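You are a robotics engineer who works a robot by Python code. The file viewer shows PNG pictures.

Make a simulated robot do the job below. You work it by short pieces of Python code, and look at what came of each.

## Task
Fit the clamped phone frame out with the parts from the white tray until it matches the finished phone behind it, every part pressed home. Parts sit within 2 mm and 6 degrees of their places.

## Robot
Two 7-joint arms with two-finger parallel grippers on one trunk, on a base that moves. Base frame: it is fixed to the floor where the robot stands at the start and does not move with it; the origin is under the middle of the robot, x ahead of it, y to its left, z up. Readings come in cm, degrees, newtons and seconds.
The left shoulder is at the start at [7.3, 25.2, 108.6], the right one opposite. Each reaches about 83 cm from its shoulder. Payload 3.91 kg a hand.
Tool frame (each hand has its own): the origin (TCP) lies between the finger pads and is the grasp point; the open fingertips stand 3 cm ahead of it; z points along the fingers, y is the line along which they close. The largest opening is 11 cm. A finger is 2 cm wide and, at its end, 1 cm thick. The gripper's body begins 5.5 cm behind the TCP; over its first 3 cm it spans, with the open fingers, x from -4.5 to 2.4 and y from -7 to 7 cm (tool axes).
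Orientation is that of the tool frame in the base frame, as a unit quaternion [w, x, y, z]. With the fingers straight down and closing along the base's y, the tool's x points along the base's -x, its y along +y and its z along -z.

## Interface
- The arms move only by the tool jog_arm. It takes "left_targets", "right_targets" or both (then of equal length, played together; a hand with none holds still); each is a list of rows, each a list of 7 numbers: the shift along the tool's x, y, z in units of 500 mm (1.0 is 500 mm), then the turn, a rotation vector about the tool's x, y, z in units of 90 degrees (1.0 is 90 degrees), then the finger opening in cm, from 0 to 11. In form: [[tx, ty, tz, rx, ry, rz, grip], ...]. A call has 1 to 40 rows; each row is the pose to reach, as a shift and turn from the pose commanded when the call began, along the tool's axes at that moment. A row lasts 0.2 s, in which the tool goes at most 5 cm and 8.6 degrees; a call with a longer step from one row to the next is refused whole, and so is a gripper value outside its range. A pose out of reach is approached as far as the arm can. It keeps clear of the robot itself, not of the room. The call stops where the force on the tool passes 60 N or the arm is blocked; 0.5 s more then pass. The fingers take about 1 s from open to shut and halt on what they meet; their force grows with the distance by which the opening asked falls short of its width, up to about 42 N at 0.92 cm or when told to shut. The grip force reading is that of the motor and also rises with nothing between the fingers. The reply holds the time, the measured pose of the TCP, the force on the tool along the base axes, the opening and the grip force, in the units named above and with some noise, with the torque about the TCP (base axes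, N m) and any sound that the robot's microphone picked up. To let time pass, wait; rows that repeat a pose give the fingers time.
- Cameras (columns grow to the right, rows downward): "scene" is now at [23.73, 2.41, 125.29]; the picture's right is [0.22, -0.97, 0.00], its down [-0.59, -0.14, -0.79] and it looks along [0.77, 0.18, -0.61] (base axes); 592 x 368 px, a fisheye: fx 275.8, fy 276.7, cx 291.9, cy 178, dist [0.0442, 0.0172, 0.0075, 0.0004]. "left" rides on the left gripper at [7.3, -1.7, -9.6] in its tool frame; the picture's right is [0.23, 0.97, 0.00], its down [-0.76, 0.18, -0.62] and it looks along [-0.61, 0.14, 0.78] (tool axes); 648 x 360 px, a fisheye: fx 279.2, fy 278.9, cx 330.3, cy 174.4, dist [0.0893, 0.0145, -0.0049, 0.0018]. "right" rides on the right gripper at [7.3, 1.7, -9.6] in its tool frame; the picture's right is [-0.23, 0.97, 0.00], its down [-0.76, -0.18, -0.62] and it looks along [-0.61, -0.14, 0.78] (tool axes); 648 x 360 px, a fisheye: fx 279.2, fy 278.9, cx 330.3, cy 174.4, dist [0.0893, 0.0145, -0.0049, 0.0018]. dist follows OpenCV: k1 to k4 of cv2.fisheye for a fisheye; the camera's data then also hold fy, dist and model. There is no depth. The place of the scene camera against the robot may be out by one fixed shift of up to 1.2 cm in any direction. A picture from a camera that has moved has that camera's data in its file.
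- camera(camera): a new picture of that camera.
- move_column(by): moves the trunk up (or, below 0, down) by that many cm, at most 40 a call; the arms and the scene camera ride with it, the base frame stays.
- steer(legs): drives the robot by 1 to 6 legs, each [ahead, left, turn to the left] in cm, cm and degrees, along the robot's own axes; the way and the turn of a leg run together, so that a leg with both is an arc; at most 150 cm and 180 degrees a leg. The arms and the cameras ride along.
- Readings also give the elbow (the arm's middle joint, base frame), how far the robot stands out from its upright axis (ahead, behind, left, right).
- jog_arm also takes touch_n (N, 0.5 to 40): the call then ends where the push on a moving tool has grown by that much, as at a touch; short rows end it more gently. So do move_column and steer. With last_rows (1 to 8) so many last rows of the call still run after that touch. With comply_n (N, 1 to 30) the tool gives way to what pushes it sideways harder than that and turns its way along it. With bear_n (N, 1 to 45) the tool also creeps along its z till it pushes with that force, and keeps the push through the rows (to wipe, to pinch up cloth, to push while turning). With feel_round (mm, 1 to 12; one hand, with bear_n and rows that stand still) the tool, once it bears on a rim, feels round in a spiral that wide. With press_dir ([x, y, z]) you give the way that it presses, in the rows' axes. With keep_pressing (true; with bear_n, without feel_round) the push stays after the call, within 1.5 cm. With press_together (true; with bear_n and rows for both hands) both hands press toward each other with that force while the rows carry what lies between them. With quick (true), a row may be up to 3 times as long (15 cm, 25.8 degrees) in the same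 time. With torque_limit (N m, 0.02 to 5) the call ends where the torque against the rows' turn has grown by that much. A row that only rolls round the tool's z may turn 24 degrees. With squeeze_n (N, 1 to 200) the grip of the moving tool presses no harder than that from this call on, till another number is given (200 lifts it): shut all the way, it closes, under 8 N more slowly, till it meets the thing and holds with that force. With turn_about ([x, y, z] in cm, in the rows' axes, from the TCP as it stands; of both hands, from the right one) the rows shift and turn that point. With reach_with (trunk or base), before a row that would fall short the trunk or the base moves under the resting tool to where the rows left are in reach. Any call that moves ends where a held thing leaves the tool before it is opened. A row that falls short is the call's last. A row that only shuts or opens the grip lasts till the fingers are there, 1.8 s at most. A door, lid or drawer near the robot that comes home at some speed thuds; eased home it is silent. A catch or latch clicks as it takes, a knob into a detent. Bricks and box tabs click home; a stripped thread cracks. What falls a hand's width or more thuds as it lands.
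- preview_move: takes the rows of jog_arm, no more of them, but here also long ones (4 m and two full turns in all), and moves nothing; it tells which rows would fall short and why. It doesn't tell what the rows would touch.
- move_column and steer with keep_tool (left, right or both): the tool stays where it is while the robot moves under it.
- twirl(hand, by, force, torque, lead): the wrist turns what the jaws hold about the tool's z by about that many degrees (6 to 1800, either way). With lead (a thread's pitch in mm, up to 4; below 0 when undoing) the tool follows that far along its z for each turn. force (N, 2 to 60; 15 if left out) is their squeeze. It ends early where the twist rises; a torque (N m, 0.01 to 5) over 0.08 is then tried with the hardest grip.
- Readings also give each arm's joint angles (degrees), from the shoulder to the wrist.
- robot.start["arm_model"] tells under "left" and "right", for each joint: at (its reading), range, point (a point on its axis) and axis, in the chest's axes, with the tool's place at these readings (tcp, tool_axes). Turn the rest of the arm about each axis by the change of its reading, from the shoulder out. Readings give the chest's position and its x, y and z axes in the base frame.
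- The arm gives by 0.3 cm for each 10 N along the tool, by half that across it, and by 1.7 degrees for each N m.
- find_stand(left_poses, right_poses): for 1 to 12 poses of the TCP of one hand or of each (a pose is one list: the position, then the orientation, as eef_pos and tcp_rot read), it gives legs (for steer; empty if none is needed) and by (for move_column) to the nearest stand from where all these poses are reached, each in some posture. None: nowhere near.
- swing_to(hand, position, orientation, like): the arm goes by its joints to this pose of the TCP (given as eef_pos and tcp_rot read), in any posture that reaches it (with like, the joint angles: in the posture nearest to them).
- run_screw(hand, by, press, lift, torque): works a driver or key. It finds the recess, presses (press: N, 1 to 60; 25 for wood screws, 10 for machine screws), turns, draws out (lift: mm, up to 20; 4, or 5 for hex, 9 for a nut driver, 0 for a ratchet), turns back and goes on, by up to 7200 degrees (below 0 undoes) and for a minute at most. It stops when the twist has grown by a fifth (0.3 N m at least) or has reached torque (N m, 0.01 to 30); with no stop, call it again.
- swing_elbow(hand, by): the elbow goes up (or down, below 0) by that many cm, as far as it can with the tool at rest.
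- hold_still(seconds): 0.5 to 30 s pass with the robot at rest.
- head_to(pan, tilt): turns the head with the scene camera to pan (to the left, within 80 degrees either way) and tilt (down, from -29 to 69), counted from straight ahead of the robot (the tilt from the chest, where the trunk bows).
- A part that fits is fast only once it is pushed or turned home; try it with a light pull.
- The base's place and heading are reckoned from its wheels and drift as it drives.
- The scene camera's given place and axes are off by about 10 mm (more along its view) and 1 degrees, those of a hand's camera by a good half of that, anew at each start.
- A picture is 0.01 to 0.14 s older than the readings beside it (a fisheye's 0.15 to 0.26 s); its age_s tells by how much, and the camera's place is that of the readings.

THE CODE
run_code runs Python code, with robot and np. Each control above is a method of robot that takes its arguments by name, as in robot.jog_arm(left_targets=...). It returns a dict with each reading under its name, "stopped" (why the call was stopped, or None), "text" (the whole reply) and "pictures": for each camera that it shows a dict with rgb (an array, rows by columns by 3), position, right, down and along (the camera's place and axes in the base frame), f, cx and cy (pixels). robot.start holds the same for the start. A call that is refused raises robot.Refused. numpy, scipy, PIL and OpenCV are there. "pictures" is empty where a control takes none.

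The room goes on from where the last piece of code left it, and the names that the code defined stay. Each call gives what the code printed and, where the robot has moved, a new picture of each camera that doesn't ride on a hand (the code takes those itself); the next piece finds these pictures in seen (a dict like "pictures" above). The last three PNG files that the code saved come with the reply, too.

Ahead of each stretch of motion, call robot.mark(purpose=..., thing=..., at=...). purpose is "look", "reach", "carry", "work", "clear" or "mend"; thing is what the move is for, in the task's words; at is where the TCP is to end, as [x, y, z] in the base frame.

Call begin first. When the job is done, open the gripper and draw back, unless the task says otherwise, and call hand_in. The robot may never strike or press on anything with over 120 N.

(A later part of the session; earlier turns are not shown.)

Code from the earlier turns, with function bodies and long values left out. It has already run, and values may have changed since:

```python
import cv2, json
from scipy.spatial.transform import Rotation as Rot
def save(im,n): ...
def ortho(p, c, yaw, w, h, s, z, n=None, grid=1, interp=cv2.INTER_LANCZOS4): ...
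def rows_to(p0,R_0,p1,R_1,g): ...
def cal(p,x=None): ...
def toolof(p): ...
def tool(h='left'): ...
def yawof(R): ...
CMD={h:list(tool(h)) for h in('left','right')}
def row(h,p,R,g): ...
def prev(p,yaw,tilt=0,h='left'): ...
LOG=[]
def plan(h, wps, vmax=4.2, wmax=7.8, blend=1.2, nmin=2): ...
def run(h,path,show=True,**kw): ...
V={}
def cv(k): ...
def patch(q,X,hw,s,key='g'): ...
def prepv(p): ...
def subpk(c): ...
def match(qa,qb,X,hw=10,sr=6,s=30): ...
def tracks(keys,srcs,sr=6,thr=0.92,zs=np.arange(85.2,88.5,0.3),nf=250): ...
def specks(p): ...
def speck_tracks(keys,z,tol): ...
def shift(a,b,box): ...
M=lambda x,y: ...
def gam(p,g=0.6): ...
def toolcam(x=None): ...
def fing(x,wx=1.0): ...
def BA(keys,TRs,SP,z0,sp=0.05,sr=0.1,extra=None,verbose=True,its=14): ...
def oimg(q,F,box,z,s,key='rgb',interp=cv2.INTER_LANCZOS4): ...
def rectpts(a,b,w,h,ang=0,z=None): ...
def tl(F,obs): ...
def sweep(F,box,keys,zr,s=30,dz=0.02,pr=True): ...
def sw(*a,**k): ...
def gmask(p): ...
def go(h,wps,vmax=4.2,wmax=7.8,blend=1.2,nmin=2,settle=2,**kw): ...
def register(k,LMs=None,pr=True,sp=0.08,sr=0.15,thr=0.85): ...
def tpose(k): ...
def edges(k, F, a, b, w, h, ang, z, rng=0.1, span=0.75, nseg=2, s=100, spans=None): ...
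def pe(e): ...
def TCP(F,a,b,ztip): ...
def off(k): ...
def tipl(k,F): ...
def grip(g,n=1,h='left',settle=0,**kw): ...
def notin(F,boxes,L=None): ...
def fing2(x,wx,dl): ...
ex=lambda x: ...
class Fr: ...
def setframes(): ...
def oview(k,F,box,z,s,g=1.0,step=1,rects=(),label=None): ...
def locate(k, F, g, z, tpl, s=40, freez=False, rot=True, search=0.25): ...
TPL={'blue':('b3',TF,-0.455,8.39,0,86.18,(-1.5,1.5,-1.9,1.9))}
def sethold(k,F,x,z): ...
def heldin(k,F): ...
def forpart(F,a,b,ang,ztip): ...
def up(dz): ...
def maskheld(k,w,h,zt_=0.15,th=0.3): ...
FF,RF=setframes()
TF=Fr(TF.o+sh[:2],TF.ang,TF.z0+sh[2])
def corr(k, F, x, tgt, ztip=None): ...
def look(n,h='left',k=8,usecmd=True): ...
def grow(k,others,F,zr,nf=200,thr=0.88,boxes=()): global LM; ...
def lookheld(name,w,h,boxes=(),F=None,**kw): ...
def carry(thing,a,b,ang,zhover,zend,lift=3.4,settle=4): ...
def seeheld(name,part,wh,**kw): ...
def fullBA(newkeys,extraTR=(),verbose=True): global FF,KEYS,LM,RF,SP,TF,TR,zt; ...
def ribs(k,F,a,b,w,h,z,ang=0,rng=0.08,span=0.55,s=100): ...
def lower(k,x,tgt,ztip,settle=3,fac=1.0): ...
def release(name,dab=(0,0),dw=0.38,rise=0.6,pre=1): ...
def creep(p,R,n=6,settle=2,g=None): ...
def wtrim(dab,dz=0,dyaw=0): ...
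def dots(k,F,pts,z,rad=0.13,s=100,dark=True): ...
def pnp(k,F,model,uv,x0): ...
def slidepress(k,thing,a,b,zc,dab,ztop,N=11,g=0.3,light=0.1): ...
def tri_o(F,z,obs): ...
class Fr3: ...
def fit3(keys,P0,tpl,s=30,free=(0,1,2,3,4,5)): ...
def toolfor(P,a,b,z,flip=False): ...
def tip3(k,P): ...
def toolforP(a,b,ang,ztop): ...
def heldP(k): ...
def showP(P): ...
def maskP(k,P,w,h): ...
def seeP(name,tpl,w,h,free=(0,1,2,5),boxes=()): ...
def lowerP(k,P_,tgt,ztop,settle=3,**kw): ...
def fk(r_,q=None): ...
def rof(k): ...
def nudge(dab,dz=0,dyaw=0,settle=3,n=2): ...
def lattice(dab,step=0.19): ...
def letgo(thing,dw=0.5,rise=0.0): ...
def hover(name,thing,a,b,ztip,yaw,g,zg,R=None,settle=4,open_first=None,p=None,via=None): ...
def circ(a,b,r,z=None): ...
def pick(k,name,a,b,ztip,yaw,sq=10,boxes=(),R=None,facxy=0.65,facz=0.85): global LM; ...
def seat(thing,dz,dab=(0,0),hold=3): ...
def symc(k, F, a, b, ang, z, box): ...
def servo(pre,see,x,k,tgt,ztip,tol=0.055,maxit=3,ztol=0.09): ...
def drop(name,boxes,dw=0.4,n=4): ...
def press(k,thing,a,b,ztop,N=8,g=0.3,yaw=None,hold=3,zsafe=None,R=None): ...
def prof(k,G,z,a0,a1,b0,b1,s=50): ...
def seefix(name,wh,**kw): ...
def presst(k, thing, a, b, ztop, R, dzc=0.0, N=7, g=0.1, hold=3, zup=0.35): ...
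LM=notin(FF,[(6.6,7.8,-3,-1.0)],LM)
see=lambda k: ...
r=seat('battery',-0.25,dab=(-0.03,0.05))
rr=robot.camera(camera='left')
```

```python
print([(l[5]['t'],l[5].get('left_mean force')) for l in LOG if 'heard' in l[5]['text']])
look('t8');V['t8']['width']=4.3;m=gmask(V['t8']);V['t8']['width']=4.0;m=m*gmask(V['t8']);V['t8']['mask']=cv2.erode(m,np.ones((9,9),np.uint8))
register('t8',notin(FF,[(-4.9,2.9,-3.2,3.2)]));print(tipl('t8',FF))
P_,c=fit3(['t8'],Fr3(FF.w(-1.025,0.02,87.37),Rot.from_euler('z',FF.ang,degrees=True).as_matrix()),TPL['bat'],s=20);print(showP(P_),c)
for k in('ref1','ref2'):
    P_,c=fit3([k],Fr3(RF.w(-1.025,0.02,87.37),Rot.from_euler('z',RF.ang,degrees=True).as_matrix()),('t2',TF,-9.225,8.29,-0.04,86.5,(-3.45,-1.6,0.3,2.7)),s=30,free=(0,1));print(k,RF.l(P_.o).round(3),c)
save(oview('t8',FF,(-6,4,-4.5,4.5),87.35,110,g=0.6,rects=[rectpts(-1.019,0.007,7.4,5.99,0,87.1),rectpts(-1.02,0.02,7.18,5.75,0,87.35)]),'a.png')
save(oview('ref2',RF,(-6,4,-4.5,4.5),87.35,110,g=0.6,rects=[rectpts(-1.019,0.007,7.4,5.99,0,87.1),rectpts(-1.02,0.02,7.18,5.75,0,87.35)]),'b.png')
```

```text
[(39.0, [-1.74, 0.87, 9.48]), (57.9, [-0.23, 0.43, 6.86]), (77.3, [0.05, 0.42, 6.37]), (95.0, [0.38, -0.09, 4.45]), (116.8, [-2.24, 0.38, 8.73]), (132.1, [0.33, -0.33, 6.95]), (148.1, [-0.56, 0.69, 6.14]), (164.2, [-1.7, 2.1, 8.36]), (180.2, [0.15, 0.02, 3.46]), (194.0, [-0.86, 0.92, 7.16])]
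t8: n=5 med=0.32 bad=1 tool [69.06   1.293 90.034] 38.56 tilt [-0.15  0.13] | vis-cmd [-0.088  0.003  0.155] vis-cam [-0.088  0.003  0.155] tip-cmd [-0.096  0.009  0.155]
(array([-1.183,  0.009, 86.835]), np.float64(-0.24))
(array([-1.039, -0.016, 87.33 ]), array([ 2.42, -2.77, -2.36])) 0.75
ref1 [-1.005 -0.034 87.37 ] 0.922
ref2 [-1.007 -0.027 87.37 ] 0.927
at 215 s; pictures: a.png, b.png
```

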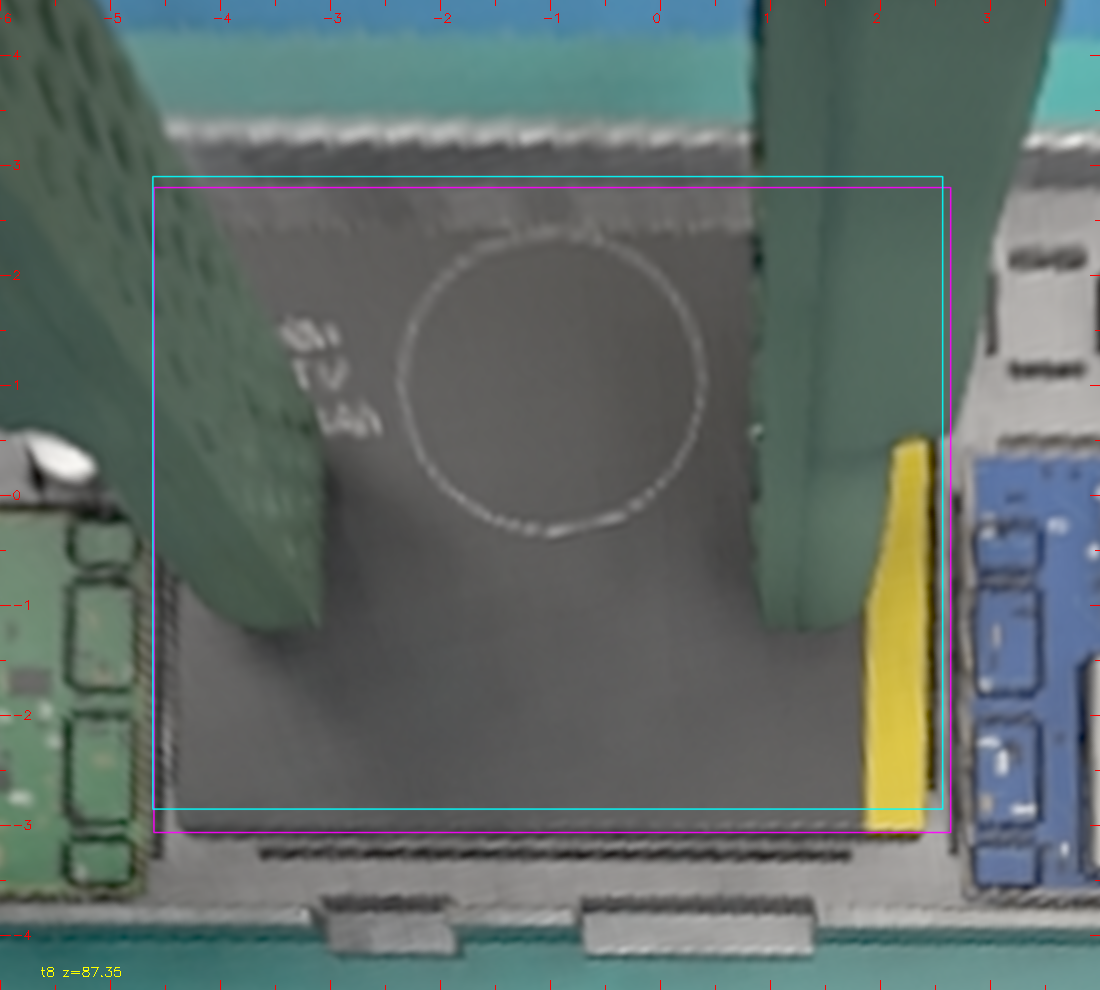

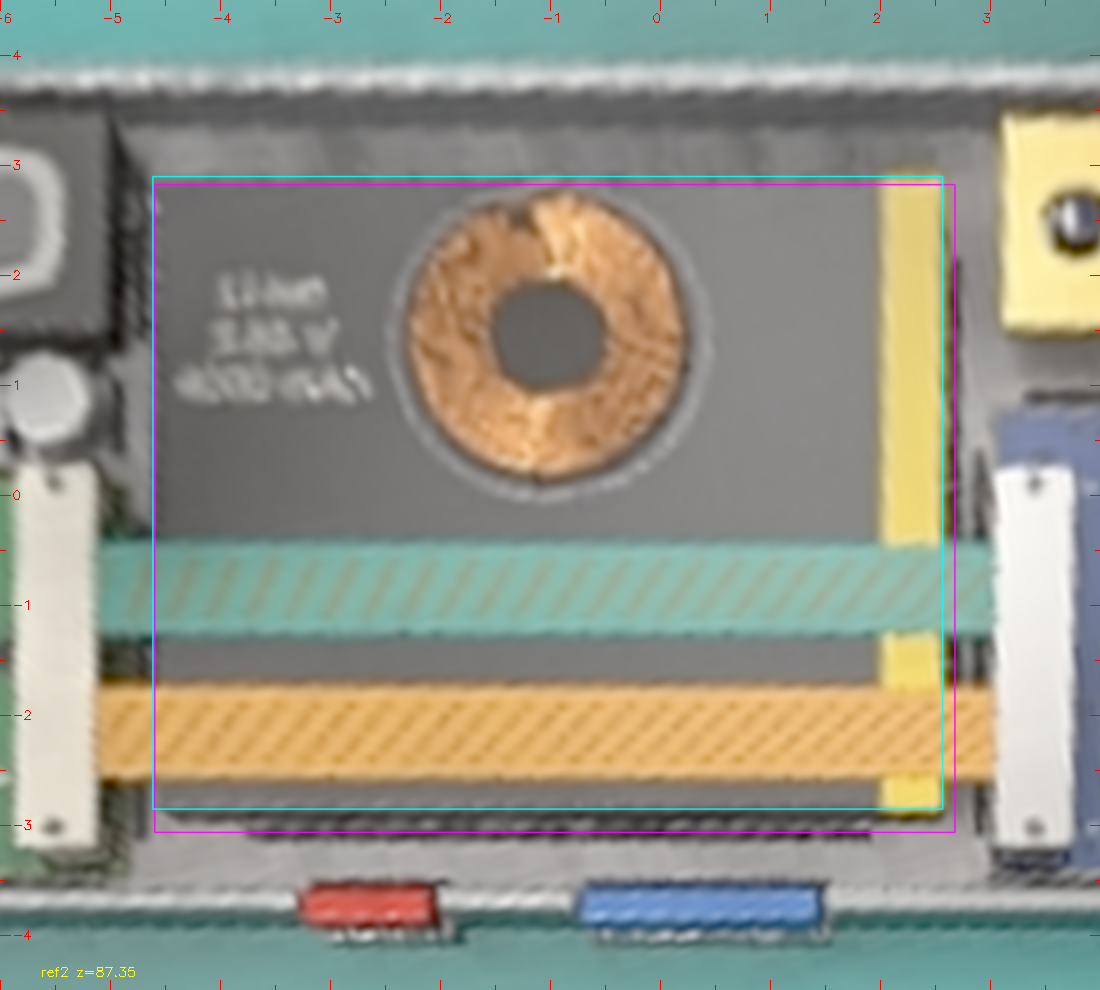

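```python
def lookat(name,pos):
    c0=CMD['left'][0].copy();CMD['left'][0]=np.array(pos,float);look(name);CMD['left'][0]=c0
lookat('t8',tpose('t7')[0]);register('t8',notin(FF,[(-4.9,2.9,-3.2,3.2)]));print(tipl('t8',FF))
m=V['t8']['mask'].copy();im=V['t8']['rgb'];gr=((im[...,1]-im[...,0]>12)&(im[...,1]-im[...,2]>4)).astype(np.uint8)
V['t8']['mask']=m*(1-cv2.dilate(gr,np.ones((9,9),np.uint8)))
P_,c=fit3(['t8'],Fr3(FF.w(-1.025,0.02,87.37),Rot.from_euler('z',FF.ang,degrees=True).as_matrix()),TPL['bat'][:6]+((-3.45,3.5,-2.85,2.8),),s=20);print(showP(P_),c)
V['t8']['mask']=m
save(oview('t8',FF,(-6,4,-4.5,4.5),87.35,110,g=0.6,rects=[rectpts(-1.019,0.007,7.4,5.99,0,87.1),rectpts(-1.02,0.02,7.18,5.75,0,87.35)]),'a.png')
a1=np.clip(oimg(cv('t8'),FF.sub(-1.02,0.02,0),(-4.2,4.2,-3.4,-2.2),87.35,150,interp=cv2.INTER_CUBIC)*1.5,0,255)
a2=np.clip(oimg(cv('t2'),TF.sub(-9.225,8.29,-0.04),(-4.2,4.2,-3.4,-2.2),86.5,150,interp=cv2.INTER_CUBIC)*1.5,0,255)
a3=np.clip(oimg(cv('t6'),FF.sub(-1.02,0.02,0),(-4.2,4.2,-3.4,-2.2),87.35,150,interp=cv2.INTER_CUBIC)*1.5,0,255)
a4=np.clip(oimg(cv('t8'),FF.sub(-1.02,0.02,0),(-4.2,4.2,2.2,3.4),87.35,150,interp=cv2.INTER_CUBIC)*1.8,0,255)
a5=np.clip(oimg(cv('t2'),TF.sub(-9.225,8.29,-0.04),(-4.2,4.2,2.2,3.4),86.5,150,interp=cv2.INTER_CUBIC)*1.8,0,255)
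save(np.vstack([a1,a2,a3,a4,a5]),'b.png')
```

```text
t8: n=48 med=0.28 bad=5 tool [69.1    1.247 90.62 ] 38.74 tilt [0.08 0.09] | vis-cmd [-0.002  0.003 -0.001] vis-cam [-0.002  0.003 -0.001] tip-cmd [ 0.002  0.007 -0.001]
(array([-1.113,  0.019, 87.42 ]), np.float64(-0.06))
(array([-1.009, -0.036, 87.477]), array([-1.51, -0.46, -0.18])) 0.926
at 215 s; pictures: a.png, b.png
```

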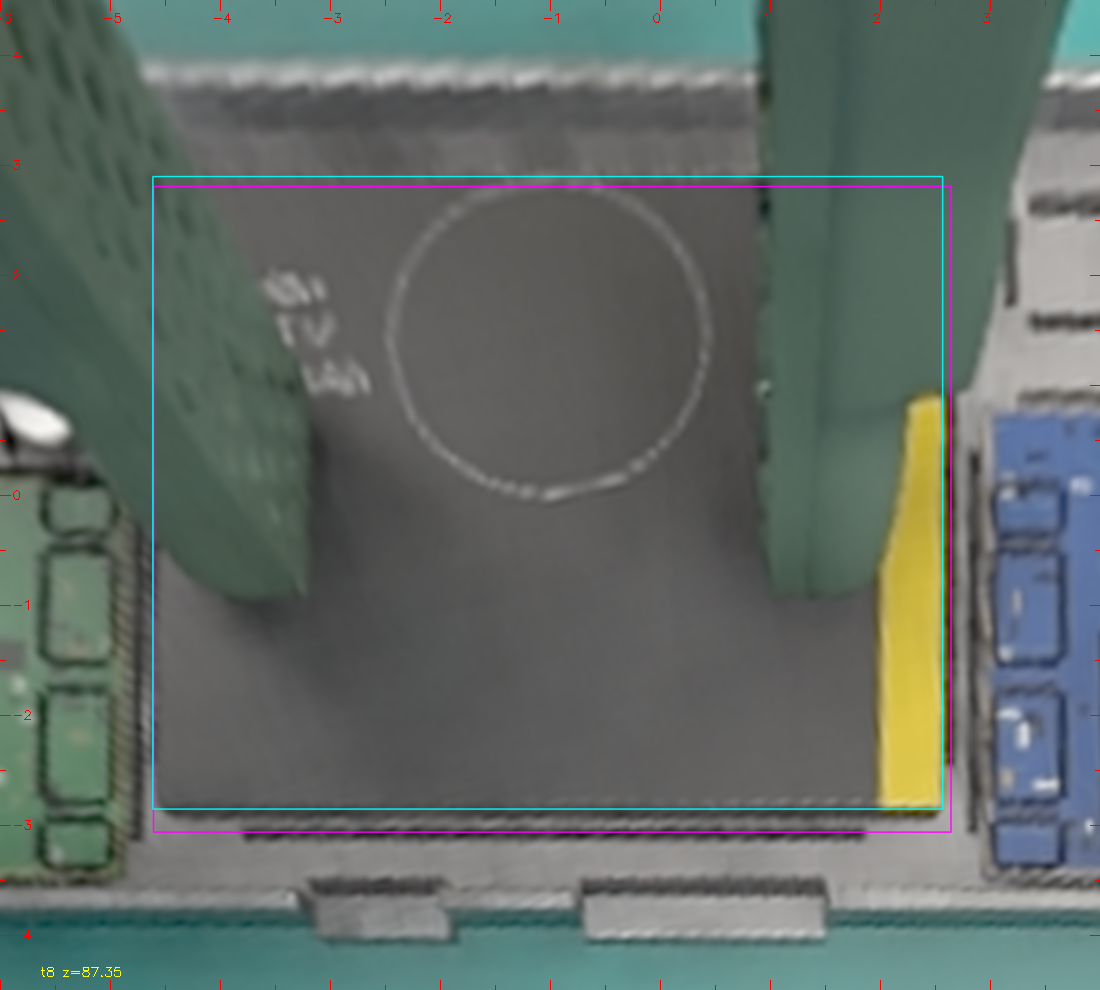

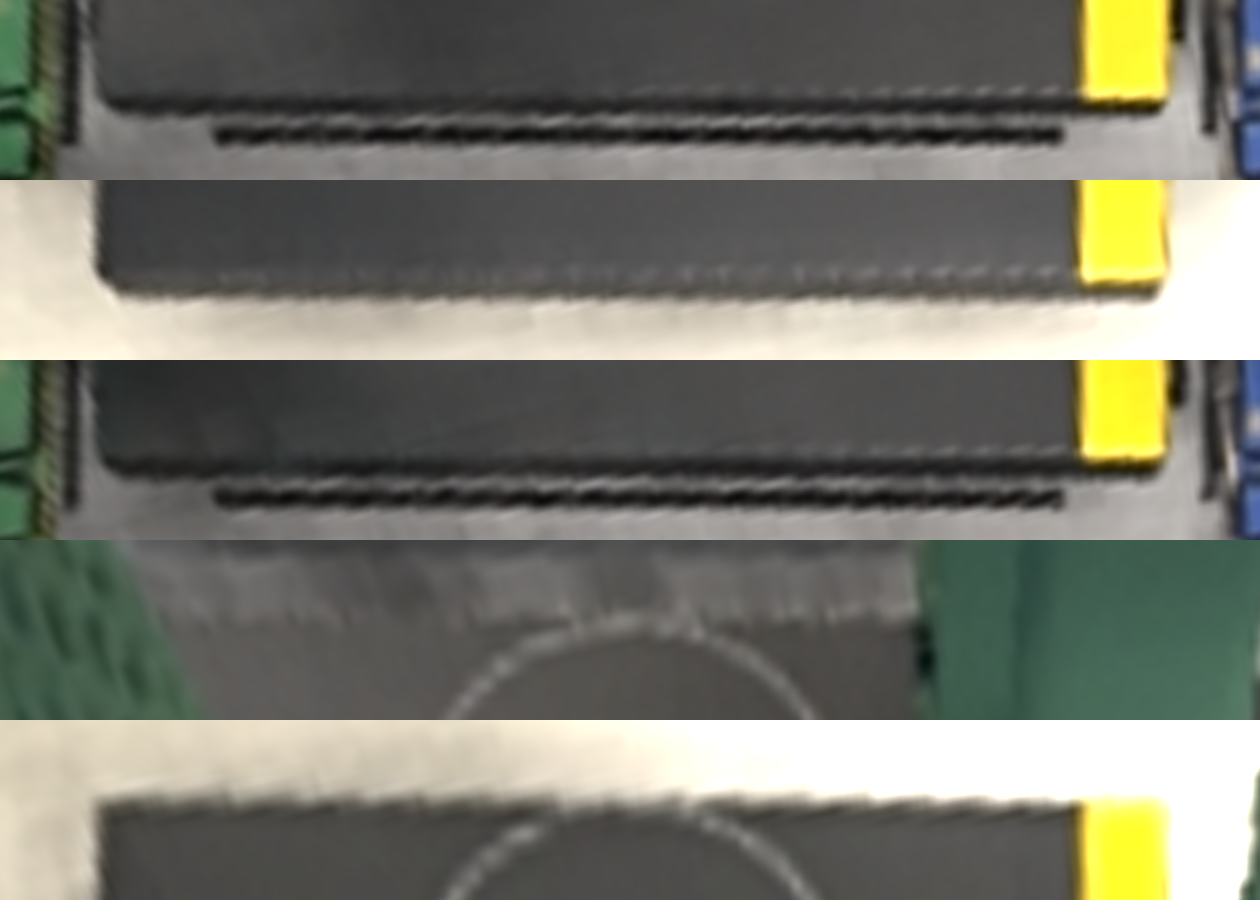

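```python
r=seat('battery',-0.36,hold=4)
```

```text
t=216.9 cmd [69.15  1.29 89.52] 38.7 cam [69.    1.3  90.59] 38.72 [0.17 0.13] meas [69.03, 1.38, 90.73] F [-2.0, 2.4, 26.0] w 4.02 0.1
    ["left joints allow a turn about the tool's z of: [90.0, -250.0]"]
mean force [-1.55, 2.29, 25.28]
at 217 s; pictures: scene
```

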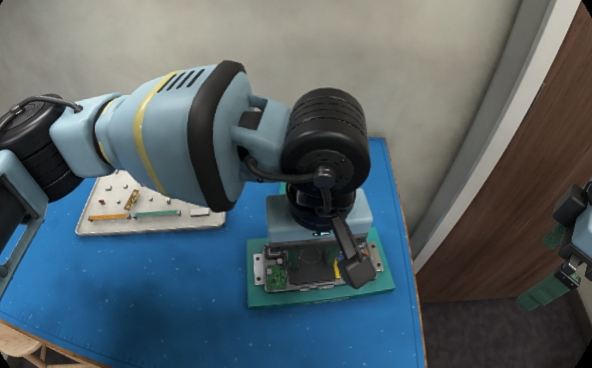

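```python
c,cR=CMD['left'];d=np.array([-0.02,-0.03,-0.08])
robot.mark(purpose='work',thing='battery',at=TCP(FF,-1.02,-0.72,87.27).round(1).tolist())
T=lambda b,z:TCP(FF,-1.02,b,z)-d
W=[(c+[0,0,0.5],4.0),(c+[0,0,1.0],4.0),(c+[0,0,1.35],4.0),(T(-0.2,87.9),4.0),(T(-0.45,87.9),6.0),(T(-0.65,87.9),7.8),(T(-0.72,87.85),7.8),(T(-0.72,87.7),7.8),(T(-0.72,87.5),7.8),(T(-0.72,87.33),7.8),(T(-0.72,87.25),7.8),(T(-0.72,87.25),7.8)]+[(T(-0.72,87.25),0)]*3
r=run('left',[(p,cR,g) for p,g in W],squeeze_n=10);print(r.get('left_mean force'))
x=seeheld('t9','bat',(7.4,6.0),s=25,freez=True)
```

```text
t=220.4 cmd [68.61  0.75 90.53] 38.7 cam [68.56  0.79 90.44] 38.69 [0.06 0.03] meas [68.5, 0.54, 90.43] F [-0.4, 0.5, 0.4] w 7.13 10.1
    ["left joints allow a turn about the tool's z of: [90.0, -250.0]"]
[-0.02, 0.3, 0.06]
t9: n=47 med=0.26 bad=4 tool [68.561  0.648 90.428] 38.74 tilt [0.03 0.07] | vis-cmd [-0.045 -0.098 -0.102] vis-cam [-0.045 -0.098 -0.102] tip-cmd [-0.044 -0.094 -0.102]
tips (array([-0.985, -0.779, 87.228]), np.float64(-0.07)) expected [-0.976 -0.053 87.335] 0.08 seen [-0.978 -0.032  0.119 87.385] 0.958
at 220 s; pictures: scene
```

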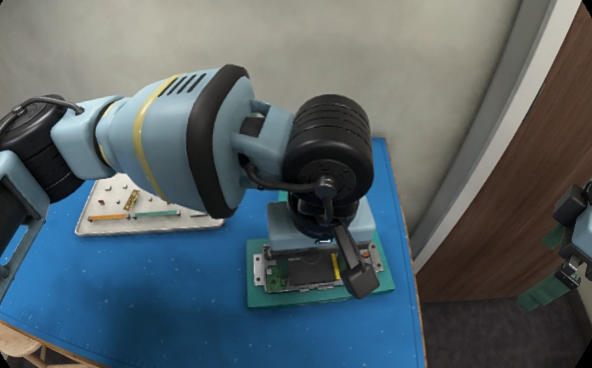

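```python
rows=[np.clip(oimg(cv(k),FF.sub(-1.02,0.02,0),(-4.2,4.2,-3.4,-1.9),87.35,150,interp=cv2.INTER_CUBIC)*1.5,0,255) for k in('t5','t6','t8','t9')]
save(np.vstack(rows),'b.png')
```

```text
at 220 s; pictures: b.png
```

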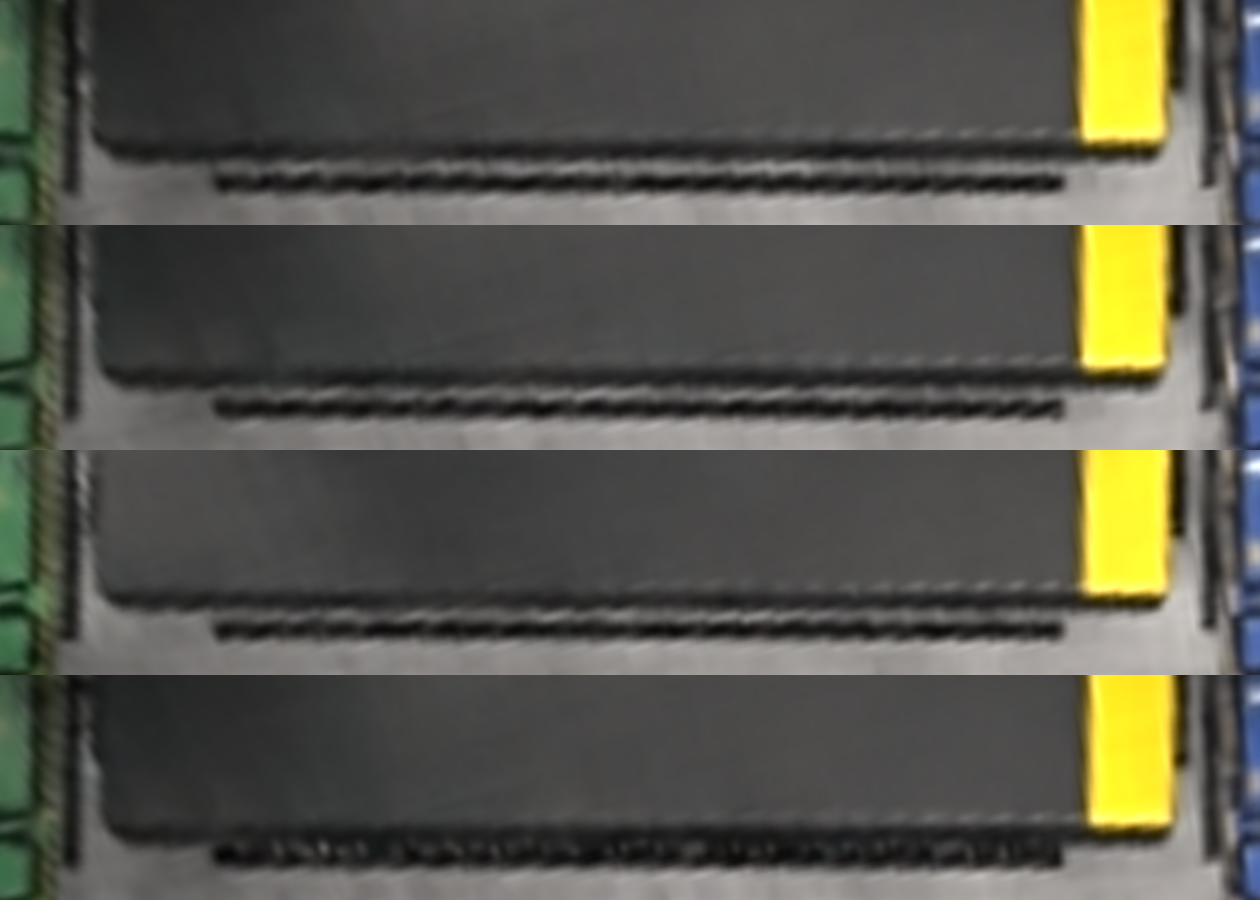

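```python
c,cR=CMD['left'];dd=np.r_[FF.M@np.array([-0.04,0.05]),0]
r=run('left',[(c+dd*0.5+[0,0,0.08],cR,0),(c+dd+[0,0,0.16],cR,0)]+[(c+dd+[0,0,0.22],cR,0)]*4);print(r.get('left_mean force'))
x=seeheld('t10','bat',(7.4,6.0),s=25,freez=True)
```

```text
t=221.7 cmd [68.62  0.81 90.75] 38.7 cam [68.44  0.75 90.8 ] 38.65 [0.05 0.01] meas [68.57, 0.84, 90.72] F [0.3, -1.0, -0.7] w 7.13 10.3
    ["left joints allow a turn about the tool's z of: [90.0, -250.0]"]
[0.0, 0.1, 0.01]
t10: n=46 med=0.25 bad=5 tool [68.606  0.787 90.704] 38.77 tilt [-0.03  0.08] | vis-cmd [-0.014 -0.022 -0.045] vis-cam [-0.014 -0.022 -0.045] tip-cmd [-0.015 -0.018 -0.045]
tips (array([-1.067, -0.659, 87.505]), np.float64(-0.04)) expected [-1.058  0.067 87.611] 0.11 seen [-1.06   0.088  0.145 87.661] 0.958
at 222 s; pictures: scene
```

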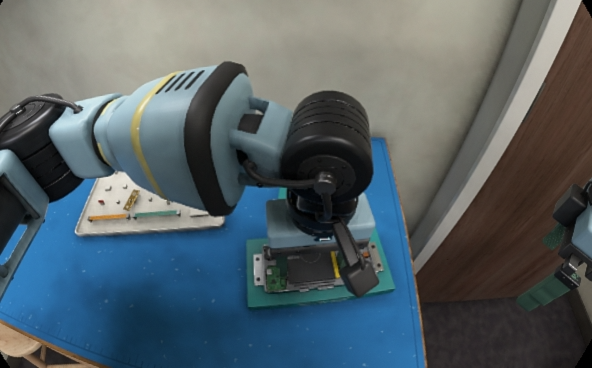

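```python
for k in('t3','t41','t6','t10'):
    print(k,'ear',locate(k,FF,(7.22,-2.0,0),87.27,TPL['ear'],rot=True))
for z in(87.2,87.25,87.3,87.35): print(z,locate('e5',FF,(7.2,-2.0,0),z,TPL['ear'])[0],locate('t3',FF,(7.22,-2.0,0),z,TPL['ear'])[0])
for k in('t3','t40','t41','t5','t6','t9','t10'):
    V[k]['mask']=gmask(V[k])
    P_,c=fit3([k],Fr3(FF.w(-1.02,0.02,tipl(k,FF)[0][2]+0.12),Rot.from_euler('z',FF.ang,degrees=True).as_matrix()),TPL['bat'][:6]+((-3.3,3.3,-2.95,2.8),),s=20);print(k,tipl(k,FF)[0],showP(P_),c)
for l in LOG[-10:]: print(l[5]['t'],l[1].round(2),l[5]['left_eef_pos'],l[5].get('left_mean force'),l[5]['left_moment'])
```

```text
t3 ear (array([ 7.302, -1.953,  2.81 , 87.27 ]), np.float32(0.954))
t41 ear (array([ 7.303, -1.947,  2.41 , 87.27 ]), np.float32(0.956))
t6 ear (array([ 7.307, -1.949,  2.866, 87.27 ]), np.float32(0.955))
t10 ear (array([ 7.309, -1.947,  2.494, 87.27 ]), np.float32(0.964))
87.2 [ 7.179 -2.059  1.348 87.2  ] [ 7.337 -1.922  2.759 87.2  ]
87.25 [ 7.203 -2.051  1.356 87.25 ] [ 7.312 -1.944  3.08  87.25 ]
87.3 [ 7.227 -2.042  1.437 87.3  ] [ 7.287 -1.966  2.889 87.3  ]
87.35 [ 7.251 -2.033  1.514 87.35 ] [ 7.263 -1.988  2.932 87.35 ]
t3 [-0.99  -0.755 87.809] (array([-0.984, -0.022, 87.934]), array([-1.57,  0.3 ,  0.06])) 0.975
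t40 [-0.969 -0.802 87.544] (array([-0.963, -0.07 , 87.67 ]), array([-1.71,  0.29,  0.06])) 0.975
t41 [-1.058 -0.695 87.531] (array([-1.052,  0.038, 87.655]), array([-1.64,  0.27,  0.06])) 0.975
t5 [-1.041 -0.711 87.316] (array([-1.033,  0.029, 87.443]), array([-1.09,  0.53,  0.02])) 0.964
t6 [-1.032 -0.708 87.214] (array([-1.027,  0.004, 87.422]), array([-2.03,  0.44, -0.06])) 0.96
t9 [-0.985 -0.779 87.228] (array([-0.981, -0.068, 87.465]), array([-2.59,  0.52, -0.14])) 0.962
t10 [-1.067 -0.659 87.505] (array([-1.062,  0.062, 87.722]), array([-2.19,  0.5 , -0.06])) 0.963
205.4 [68.58  0.72 90.84] [68.48, 0.61, 90.82] [-0.03, 0.19, -0.3] [0.0, -0.04, -0.01]
206.5 [68.6   0.85 90.84] [68.37, 0.79, 90.81] [0.14, 0.34, -0.79] [0.03, -0.01, 0.01]
208.0 [68.6   0.85 90.39] [68.49, 0.79, 90.49] [-0.36, -0.24, 2.2] [0.02, 0.02, 0.02]
209.3 [68.6   0.85 90.17] [68.59, 0.8, 90.5] [-1.99, -0.44, 7.61] [0.02, 0.05, -0.05]
212.8 [69.13  1.24 90.38] [69.04, 1.39, 90.73] [-0.08, 0.65, 7.73] [-0.02, 0.07, -0.02]
214.1 [69.13  1.24 90.13] [69.04, 1.38, 90.73] [-2.24, 3.33, 14.29] [0.05, 0.15, -0.02]
215.4 [69.15  1.29 89.88] [69.03, 1.38, 90.73] [-0.88, 1.61, 18.66] [0.05, 0.15, -0.01]
216.9 [69.15  1.29 89.52] [69.03, 1.38, 90.73] [-1.55, 2.29, 25.28] [0.03, 0.17, -0.06]
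220.4 [68.61  0.75 90.53] [68.5, 0.54, 90.43] [-0.02, 0.3, 0.06] [0.01, 0.02, 0.02]
221.7 [68.62  0.81 90.75] [68.57, 0.84, 90.72] [0.0, 0.1, 0.01] [0.0, 0.02, 0.02]
at 222 s; pictures: none, as the robot has not moved
```

```python
c,cR=CMD['left'];robot.mark(purpose='mend',thing='battery',at=TCP(FF,-1.02,-0.7,87.27).round(1).tolist())
p=np.array([68.60,0.80,90.50])
r=run('left',[(np.r_[p[:2],z],cR,0) for z in(90.68,90.58,90.5,90.5,90.5,90.5)]);print(r.get('left_mean force'))
x=seeheld('t11','bat',(7.4,6.0),s=25,freez=True)
```

```text
t=223.0 cmd [68.6  0.8 90.5] 38.7 cam [68.53  0.81 90.61] 38.81 [0.16 0.1 ] meas [68.41, 0.85, 90.59] F [0.2, -0.6, 3.8] w 7.13 10.3
    ["left joints allow a turn about the tool's z of: [90.0, -250.0]"]
[-0.17, -0.09, 3.52]
t11: n=46 med=0.24 bad=5 tool [68.613  0.791 90.539] 38.81 tilt [0.11 0.18] | vis-cmd [ 0.013 -0.009  0.039] vis-cam [ 0.013 -0.009  0.039] tip-cmd [0.018 0.    0.039]
tips (array([-1.066, -0.643, 87.339]), np.float64(0.01)) expected [-1.058  0.083 87.448] 0.16 seen [-1.06   0.092  0.115 87.536] 0.969
at 223 s; pictures: scene
```

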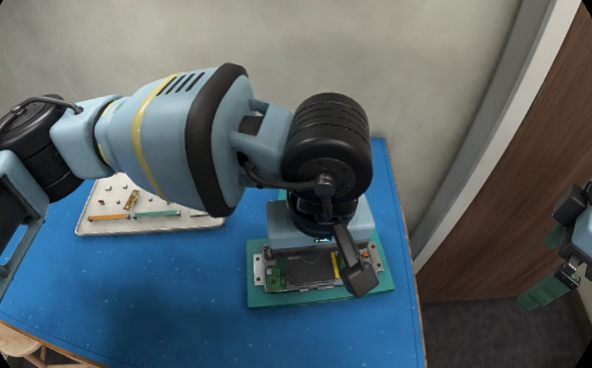

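```python
r=nudge((0.06,-0.1),0.0,0);print(r.get('left_mean force'))
x=seeheld('t12','bat',(7.4,6.0),s=25,freez=True)
```

```text
t=224.1 cmd [68.56  0.69 90.5 ] 38.7 cam [68.61  0.79 90.45] 38.68 [ 0.09 -0.01] meas [68.51, 0.71, 90.39] F [0.7, 0.2, 0.1] w 7.13 10.7
    ["left joints allow a turn about the tool's z of: [90.0, -250.0]"]
[0.06, 0.49, 0.37]
t12: n=47 med=0.30 bad=4 tool [68.583  0.665 90.436] 38.76 tilt [0.   0.08] | vis-cmd [ 0.023 -0.026 -0.064] vis-cam [ 0.023 -0.026 -0.064] tip-cmd [ 0.024 -0.022 -0.064]
tips (array([-0.985, -0.752, 87.236]), np.float64(-0.04)) expected [-0.977 -0.026 87.343] 0.11 seen [-0.98  -0.013  0.101 87.427] 0.971
at 224 s; pictures: scene
```

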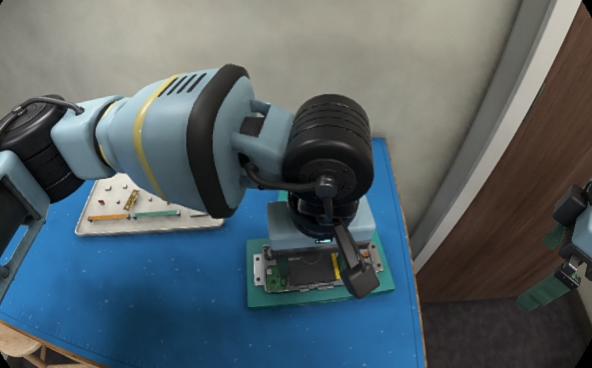

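```python
c,cR=CMD['left'];robot.mark(purpose='work',thing='battery',at=TCP(FF,-1.02,0,87.4).round(1).tolist())
d=np.array([-0.02,-0.03,-0.08]);T=lambda b,z:TCP(FF,-1.02,b,z)-d
W=[(c,7.6),(c,7.6),(c,7.6),(T(-0.7,87.5),7.6),(T(-0.5,87.8),7.6),(T(-0.3,87.9),5.2),(T(-0.1,87.9),2.8),(T(0,87.9),0.4),(T(0,87.85),0.4),(T(0,87.75),0.4)]
W+=[(T(0,z),0.4) for z in(87.55,87.35,87.15,86.98,86.98,86.98,86.98)]
r=run('left',[(p,cR,g) for p,g in W]);print(r.get('left_mean force'),r['left_moment'])
```

```text
t=232.0 cmd [69.17  1.2  90.26] 38.7 cam [69.09  1.11 90.75] 38.63 [ 0.17 -0.1 ] meas [69.12, 1.22, 90.64] F [-0.3, -0.2, 9.2] w 0.48 0.1
    ["left joints allow a turn about the tool's z of: [90.0, -250.0]"]
[-0.2, 0.68, 9.39] [0.05, 0.09, -0.03]
at 232 s; pictures: scene
```

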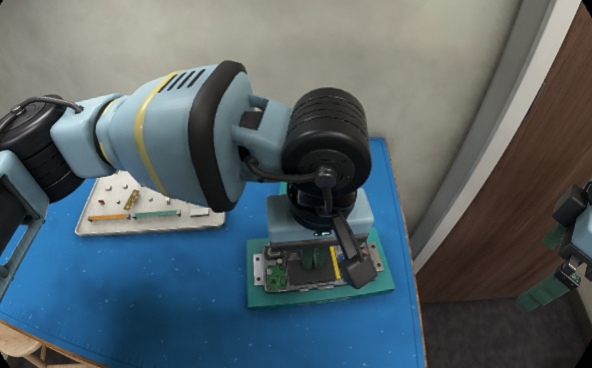

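```python
lookat('t13',CMD['left'][0]+[0,0,0.35]);register('t13',notin(FF,[(-4.9,2.9,-3.2,3.2)]));print(tipl('t13',FF))
save(oview('t13',FF,(-6,4,-4.5,4.5),87.35,110,g=0.6,rects=[rectpts(-1.019,0.007,7.4,5.99,0,87.1),rectpts(-1.02,0.02,7.18,5.75,0,87.35)]),'a.png')
print(locate('t13',FF,(-1.0,0,0),87.37,TPL['bat'],s=25,freez=True))
```

```text
t13: n=70 med=0.22 bad=8 tool [69.179  1.155 90.622] 38.71 tilt [0.07 0.03] | vis-cmd [ 0.012 -0.042  0.013] vis-cam [ 0.012 -0.042  0.013] tip-cmd [ 0.016 -0.041  0.013]
(array([-0.989,  0.021, 87.423]), np.float64(-0.1))
(array([-0.92 ,  0.101,  0.215, 86.735]), np.float32(0.955))
at 232 s; pictures: a.png
```

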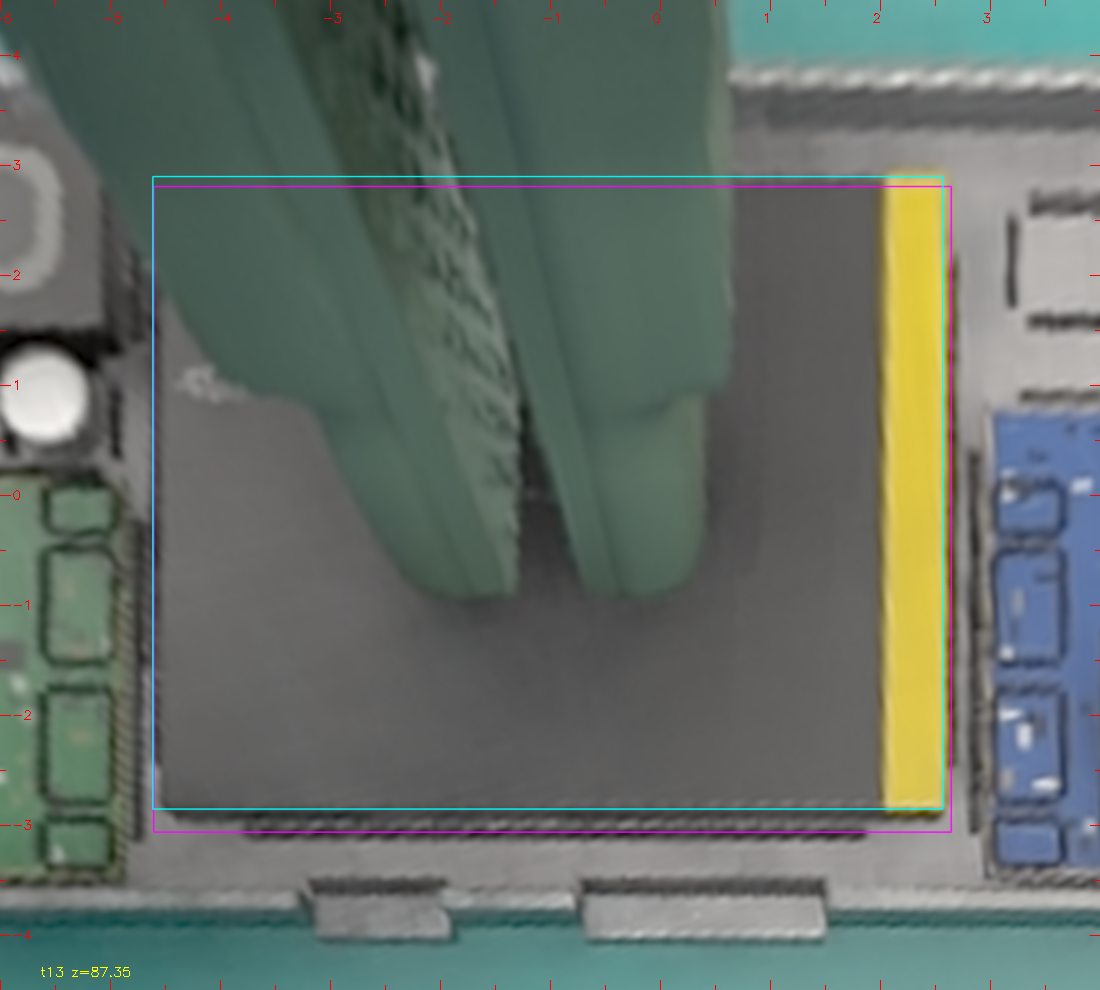

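```python
r=seat('battery',-1.35,hold=5);print(r['left_moment'])
```

```text
t=235.3 cmd [69.17  1.2  88.91] 38.7 cam [69.27  1.06 90.58] 38.63 [ 0.36 -0.08] meas [69.11, 1.22, 90.63] F [-1.5, 4.0, 37.5] w 0.48 0.2
    ["left joints allow a turn about the tool's z of: [90.0, -250.0]"]
mean force [-1.23, 4.55, 37.17]
[0.1, 0.3, -0.04]
at 235 s; pictures: scene
```

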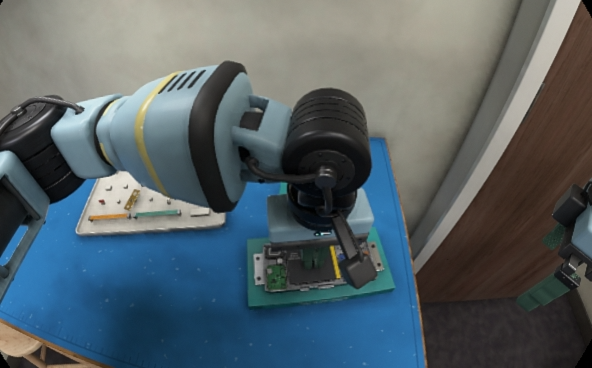

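```python
c,cR=CMD['left'];robot.mark(purpose='clear',thing='battery',at=[c[0],c[1],91.2])
r=run('left',[(np.r_[c[:2],z],cR,0.4) for z in(89.3,89.9,90.5,91.0,91.2,91.2)])
print(sw(TF,(-3.9,-1.5,0.9,3.3),['p1','g1','tr2s','b1','tr1','s1'],(85.8,86.5),dz=0.02))
ims=[oview(k,TF,(-4.7,-0.7,0.1,4.1),86.15,100,g=0.9,rects=[circ(-2.7,2.1,1.275)]) for k in('p1','g1','tr2s','b1','tr1','s1')]
save(np.vstack([np.hstack(ims[:3]),np.hstack(ims[3:])]),'a.png')
print(sw(RF,(-2.3,0.2,0.2,2.6),['ref1','ref2'],(87.2,87.7),dz=0.02),sw(RF,(-4.4,-2.6,0.7,2.2),['ref1','ref2'],(87.2,87.7),dz=0.02))
```

```text
t=236.7 cmd [69.17  1.2  91.2 ] 38.7 cam [69.1   1.22 91.09] 38.63 [ 0.02 -0.11] meas [69.05, 1.26, 91.27] F [0.0, 0.1, 0.0] w 0.47 0.1
    ["left joints allow a turn about the tool's z of: [90.0, -250.0]"]
{'p1/g1': (86.14, 0.34), 'p1/tr2s': (86.06, 0.46), 'p1/b1': (86.1, 0.44), 'p1/tr1': (86.1, 0.43), 'p1/s1': (86.14, 0.44), 'g1/tr2s': (86.1, 0.32), 'g1/b1': (86.16, 0.18), 'g1/tr1': (86.1, 0.24), 'g1/s1': (86.14, 0.45), 'tr2s/b1': (86.06, 0.35), 'tr2s/tr1': (86.04, 0.26), 'tr2s/s1': (86.06, 0.34), 'b1/tr1': (86.08, 0.2), 'b1/s1': (86.2, 0.28), 'tr1/s1': (86.14, 0.21)}
{'ref1/ref2': (87.4, 0.64)} {'ref1/ref2': (87.4, 0.97)}
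at 237 s; pictures: scene, a.png
```

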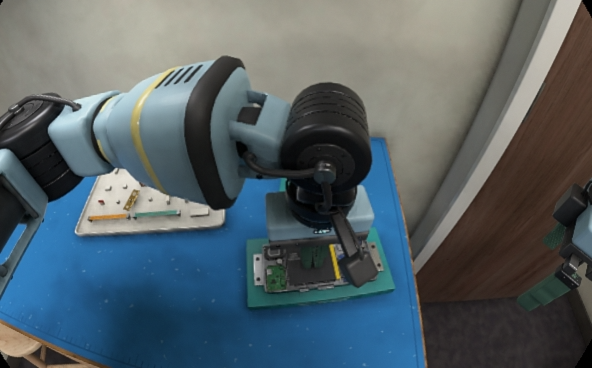

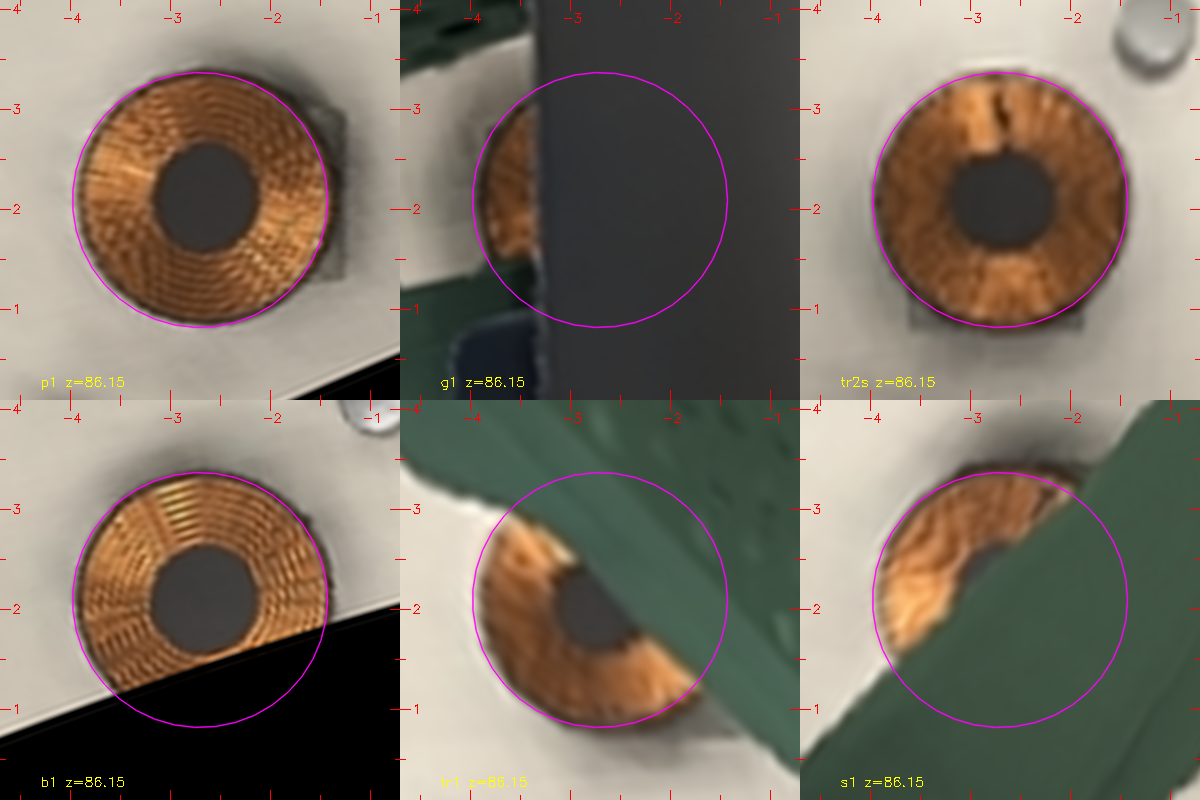

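```python
LM=notin(FF,[(-4.9,2.9,-3.2,3.2)],LM)
r=hover('k1','coil',-2.67,2.11+0.1,86.85,40,3.3,85.97)
print(symc('k1',TF,-2.67,2.11,0,86.11,(-0.9,0.9,-0.9,0.9)))
save(oview('k1',TF,(-7,2,-2,6),86.11,110,g=0.9,rects=[circ(-2.67,2.11,1.275)]),'a.png');save(V['k1']['rgb'],'b.png')
```

```text
t=240.3 cmd [66.14 38.1  90.01] 40.0 cam [65.96 38.18 89.94] 40.17 [-0.06 -0.37] meas [65.94, 38.27, 90.0] F [0.3, -0.1, 1.1] w 3.55 0.0
    ["left joints allow a turn about the tool's z of: [40.0, -300.0]"]
[115.9, 52.8, -87.3, 88.5, -91.8, 89.8, -130.3]
k1: n=44 med=0.32 bad=8 tool [66.042 38.101 89.96 ] 40.14 tilt [-0.02 -0.23] | vis-cmd [-0.099  0.006 -0.051] vis-cam [-0.099  0.006 -0.051] tip-cmd [-0.099 -0.006 -0.051]
(array([-2.729,  2.13 , 86.799]), np.float64(0.14))
(np.float64(-2.654), np.float64(2.111), np.float32(0.713))
at 240 s; pictures: scene, a.png, b.png
```

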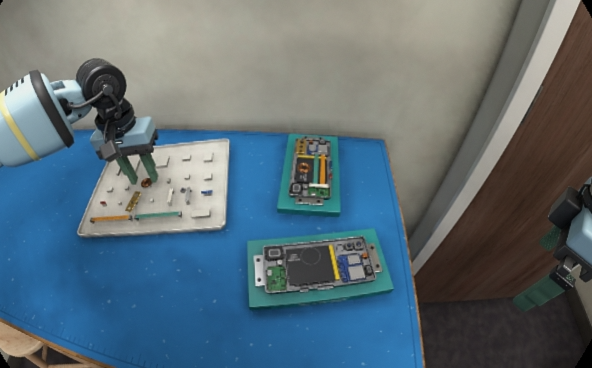

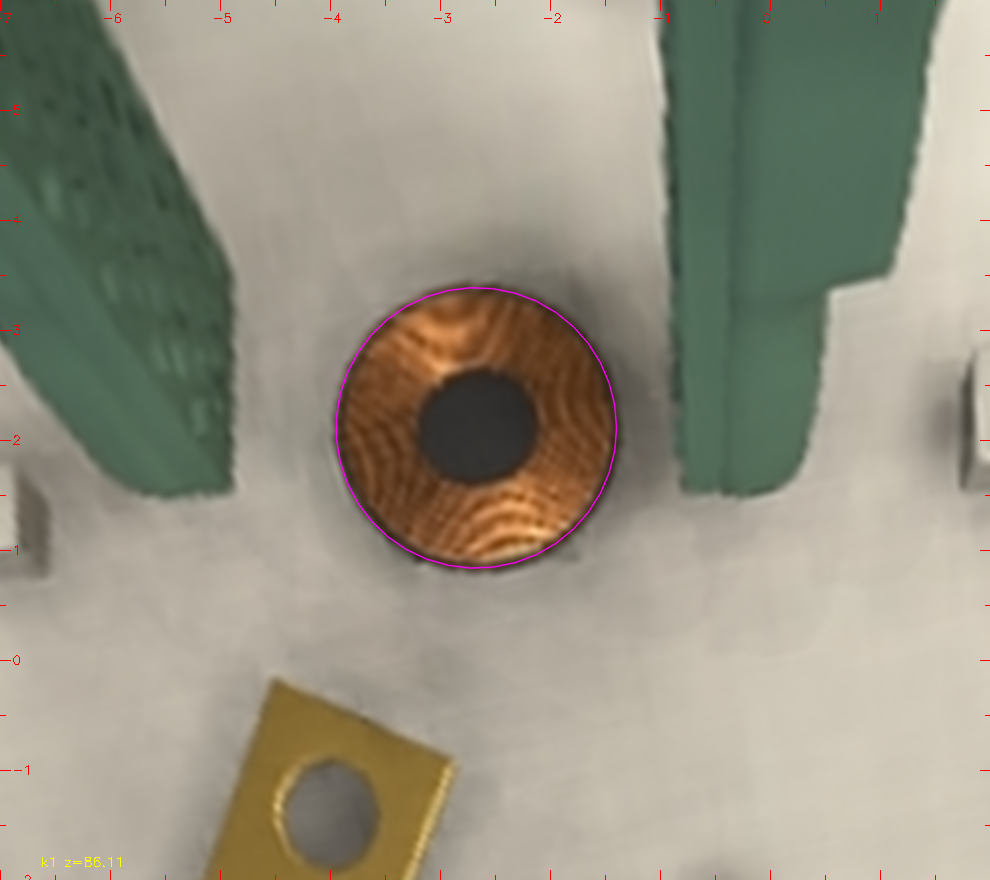

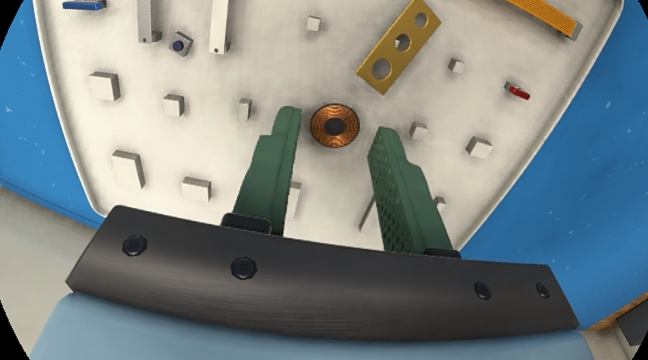

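```python
r=pick('k1','k2',-2.66,2.11,85.95,40,sq=10,boxes=[(-4.2,-1.1,0.6,3.7)],facz=1.3)
print(symc('k2',TF,-2.67,2.11,0,86.11,(-0.9,0.9,-0.9,0.9)))
save(oview('k2',TF,(-5.5,0.5,-0.5,5),86.11,150,g=0.9,rects=[circ(-2.66,2.11,1.275)]),'a.png')
```

```text
t=242.4 cmd [66.13 38.03 89.18] 39.9 cam [66.03 38.01 89.25] 40.11 [ 0.22 -0.09] meas [66.06, 37.98, 89.26] F [-0.2, -0.4, -0.3] w 2.54 6.1
    ["left joints allow a turn about the tool's z of: [40.0, -300.0]"]
k2: n=40 med=0.29 bad=5 tool [66.005 37.953 89.14 ] 40.1 tilt [ 0.11 -0.16] | vis-cmd [-0.129 -0.074 -0.037] vis-cam [-0.129 -0.074 -0.037] tip-cmd [-0.124 -0.083 -0.037]
(array([-2.638,  2.014, 85.98 ]), np.float64(0.1))
(np.float64(-2.637), np.float64(2.1), np.float32(0.701))
at 242 s; pictures: scene, a.png
```

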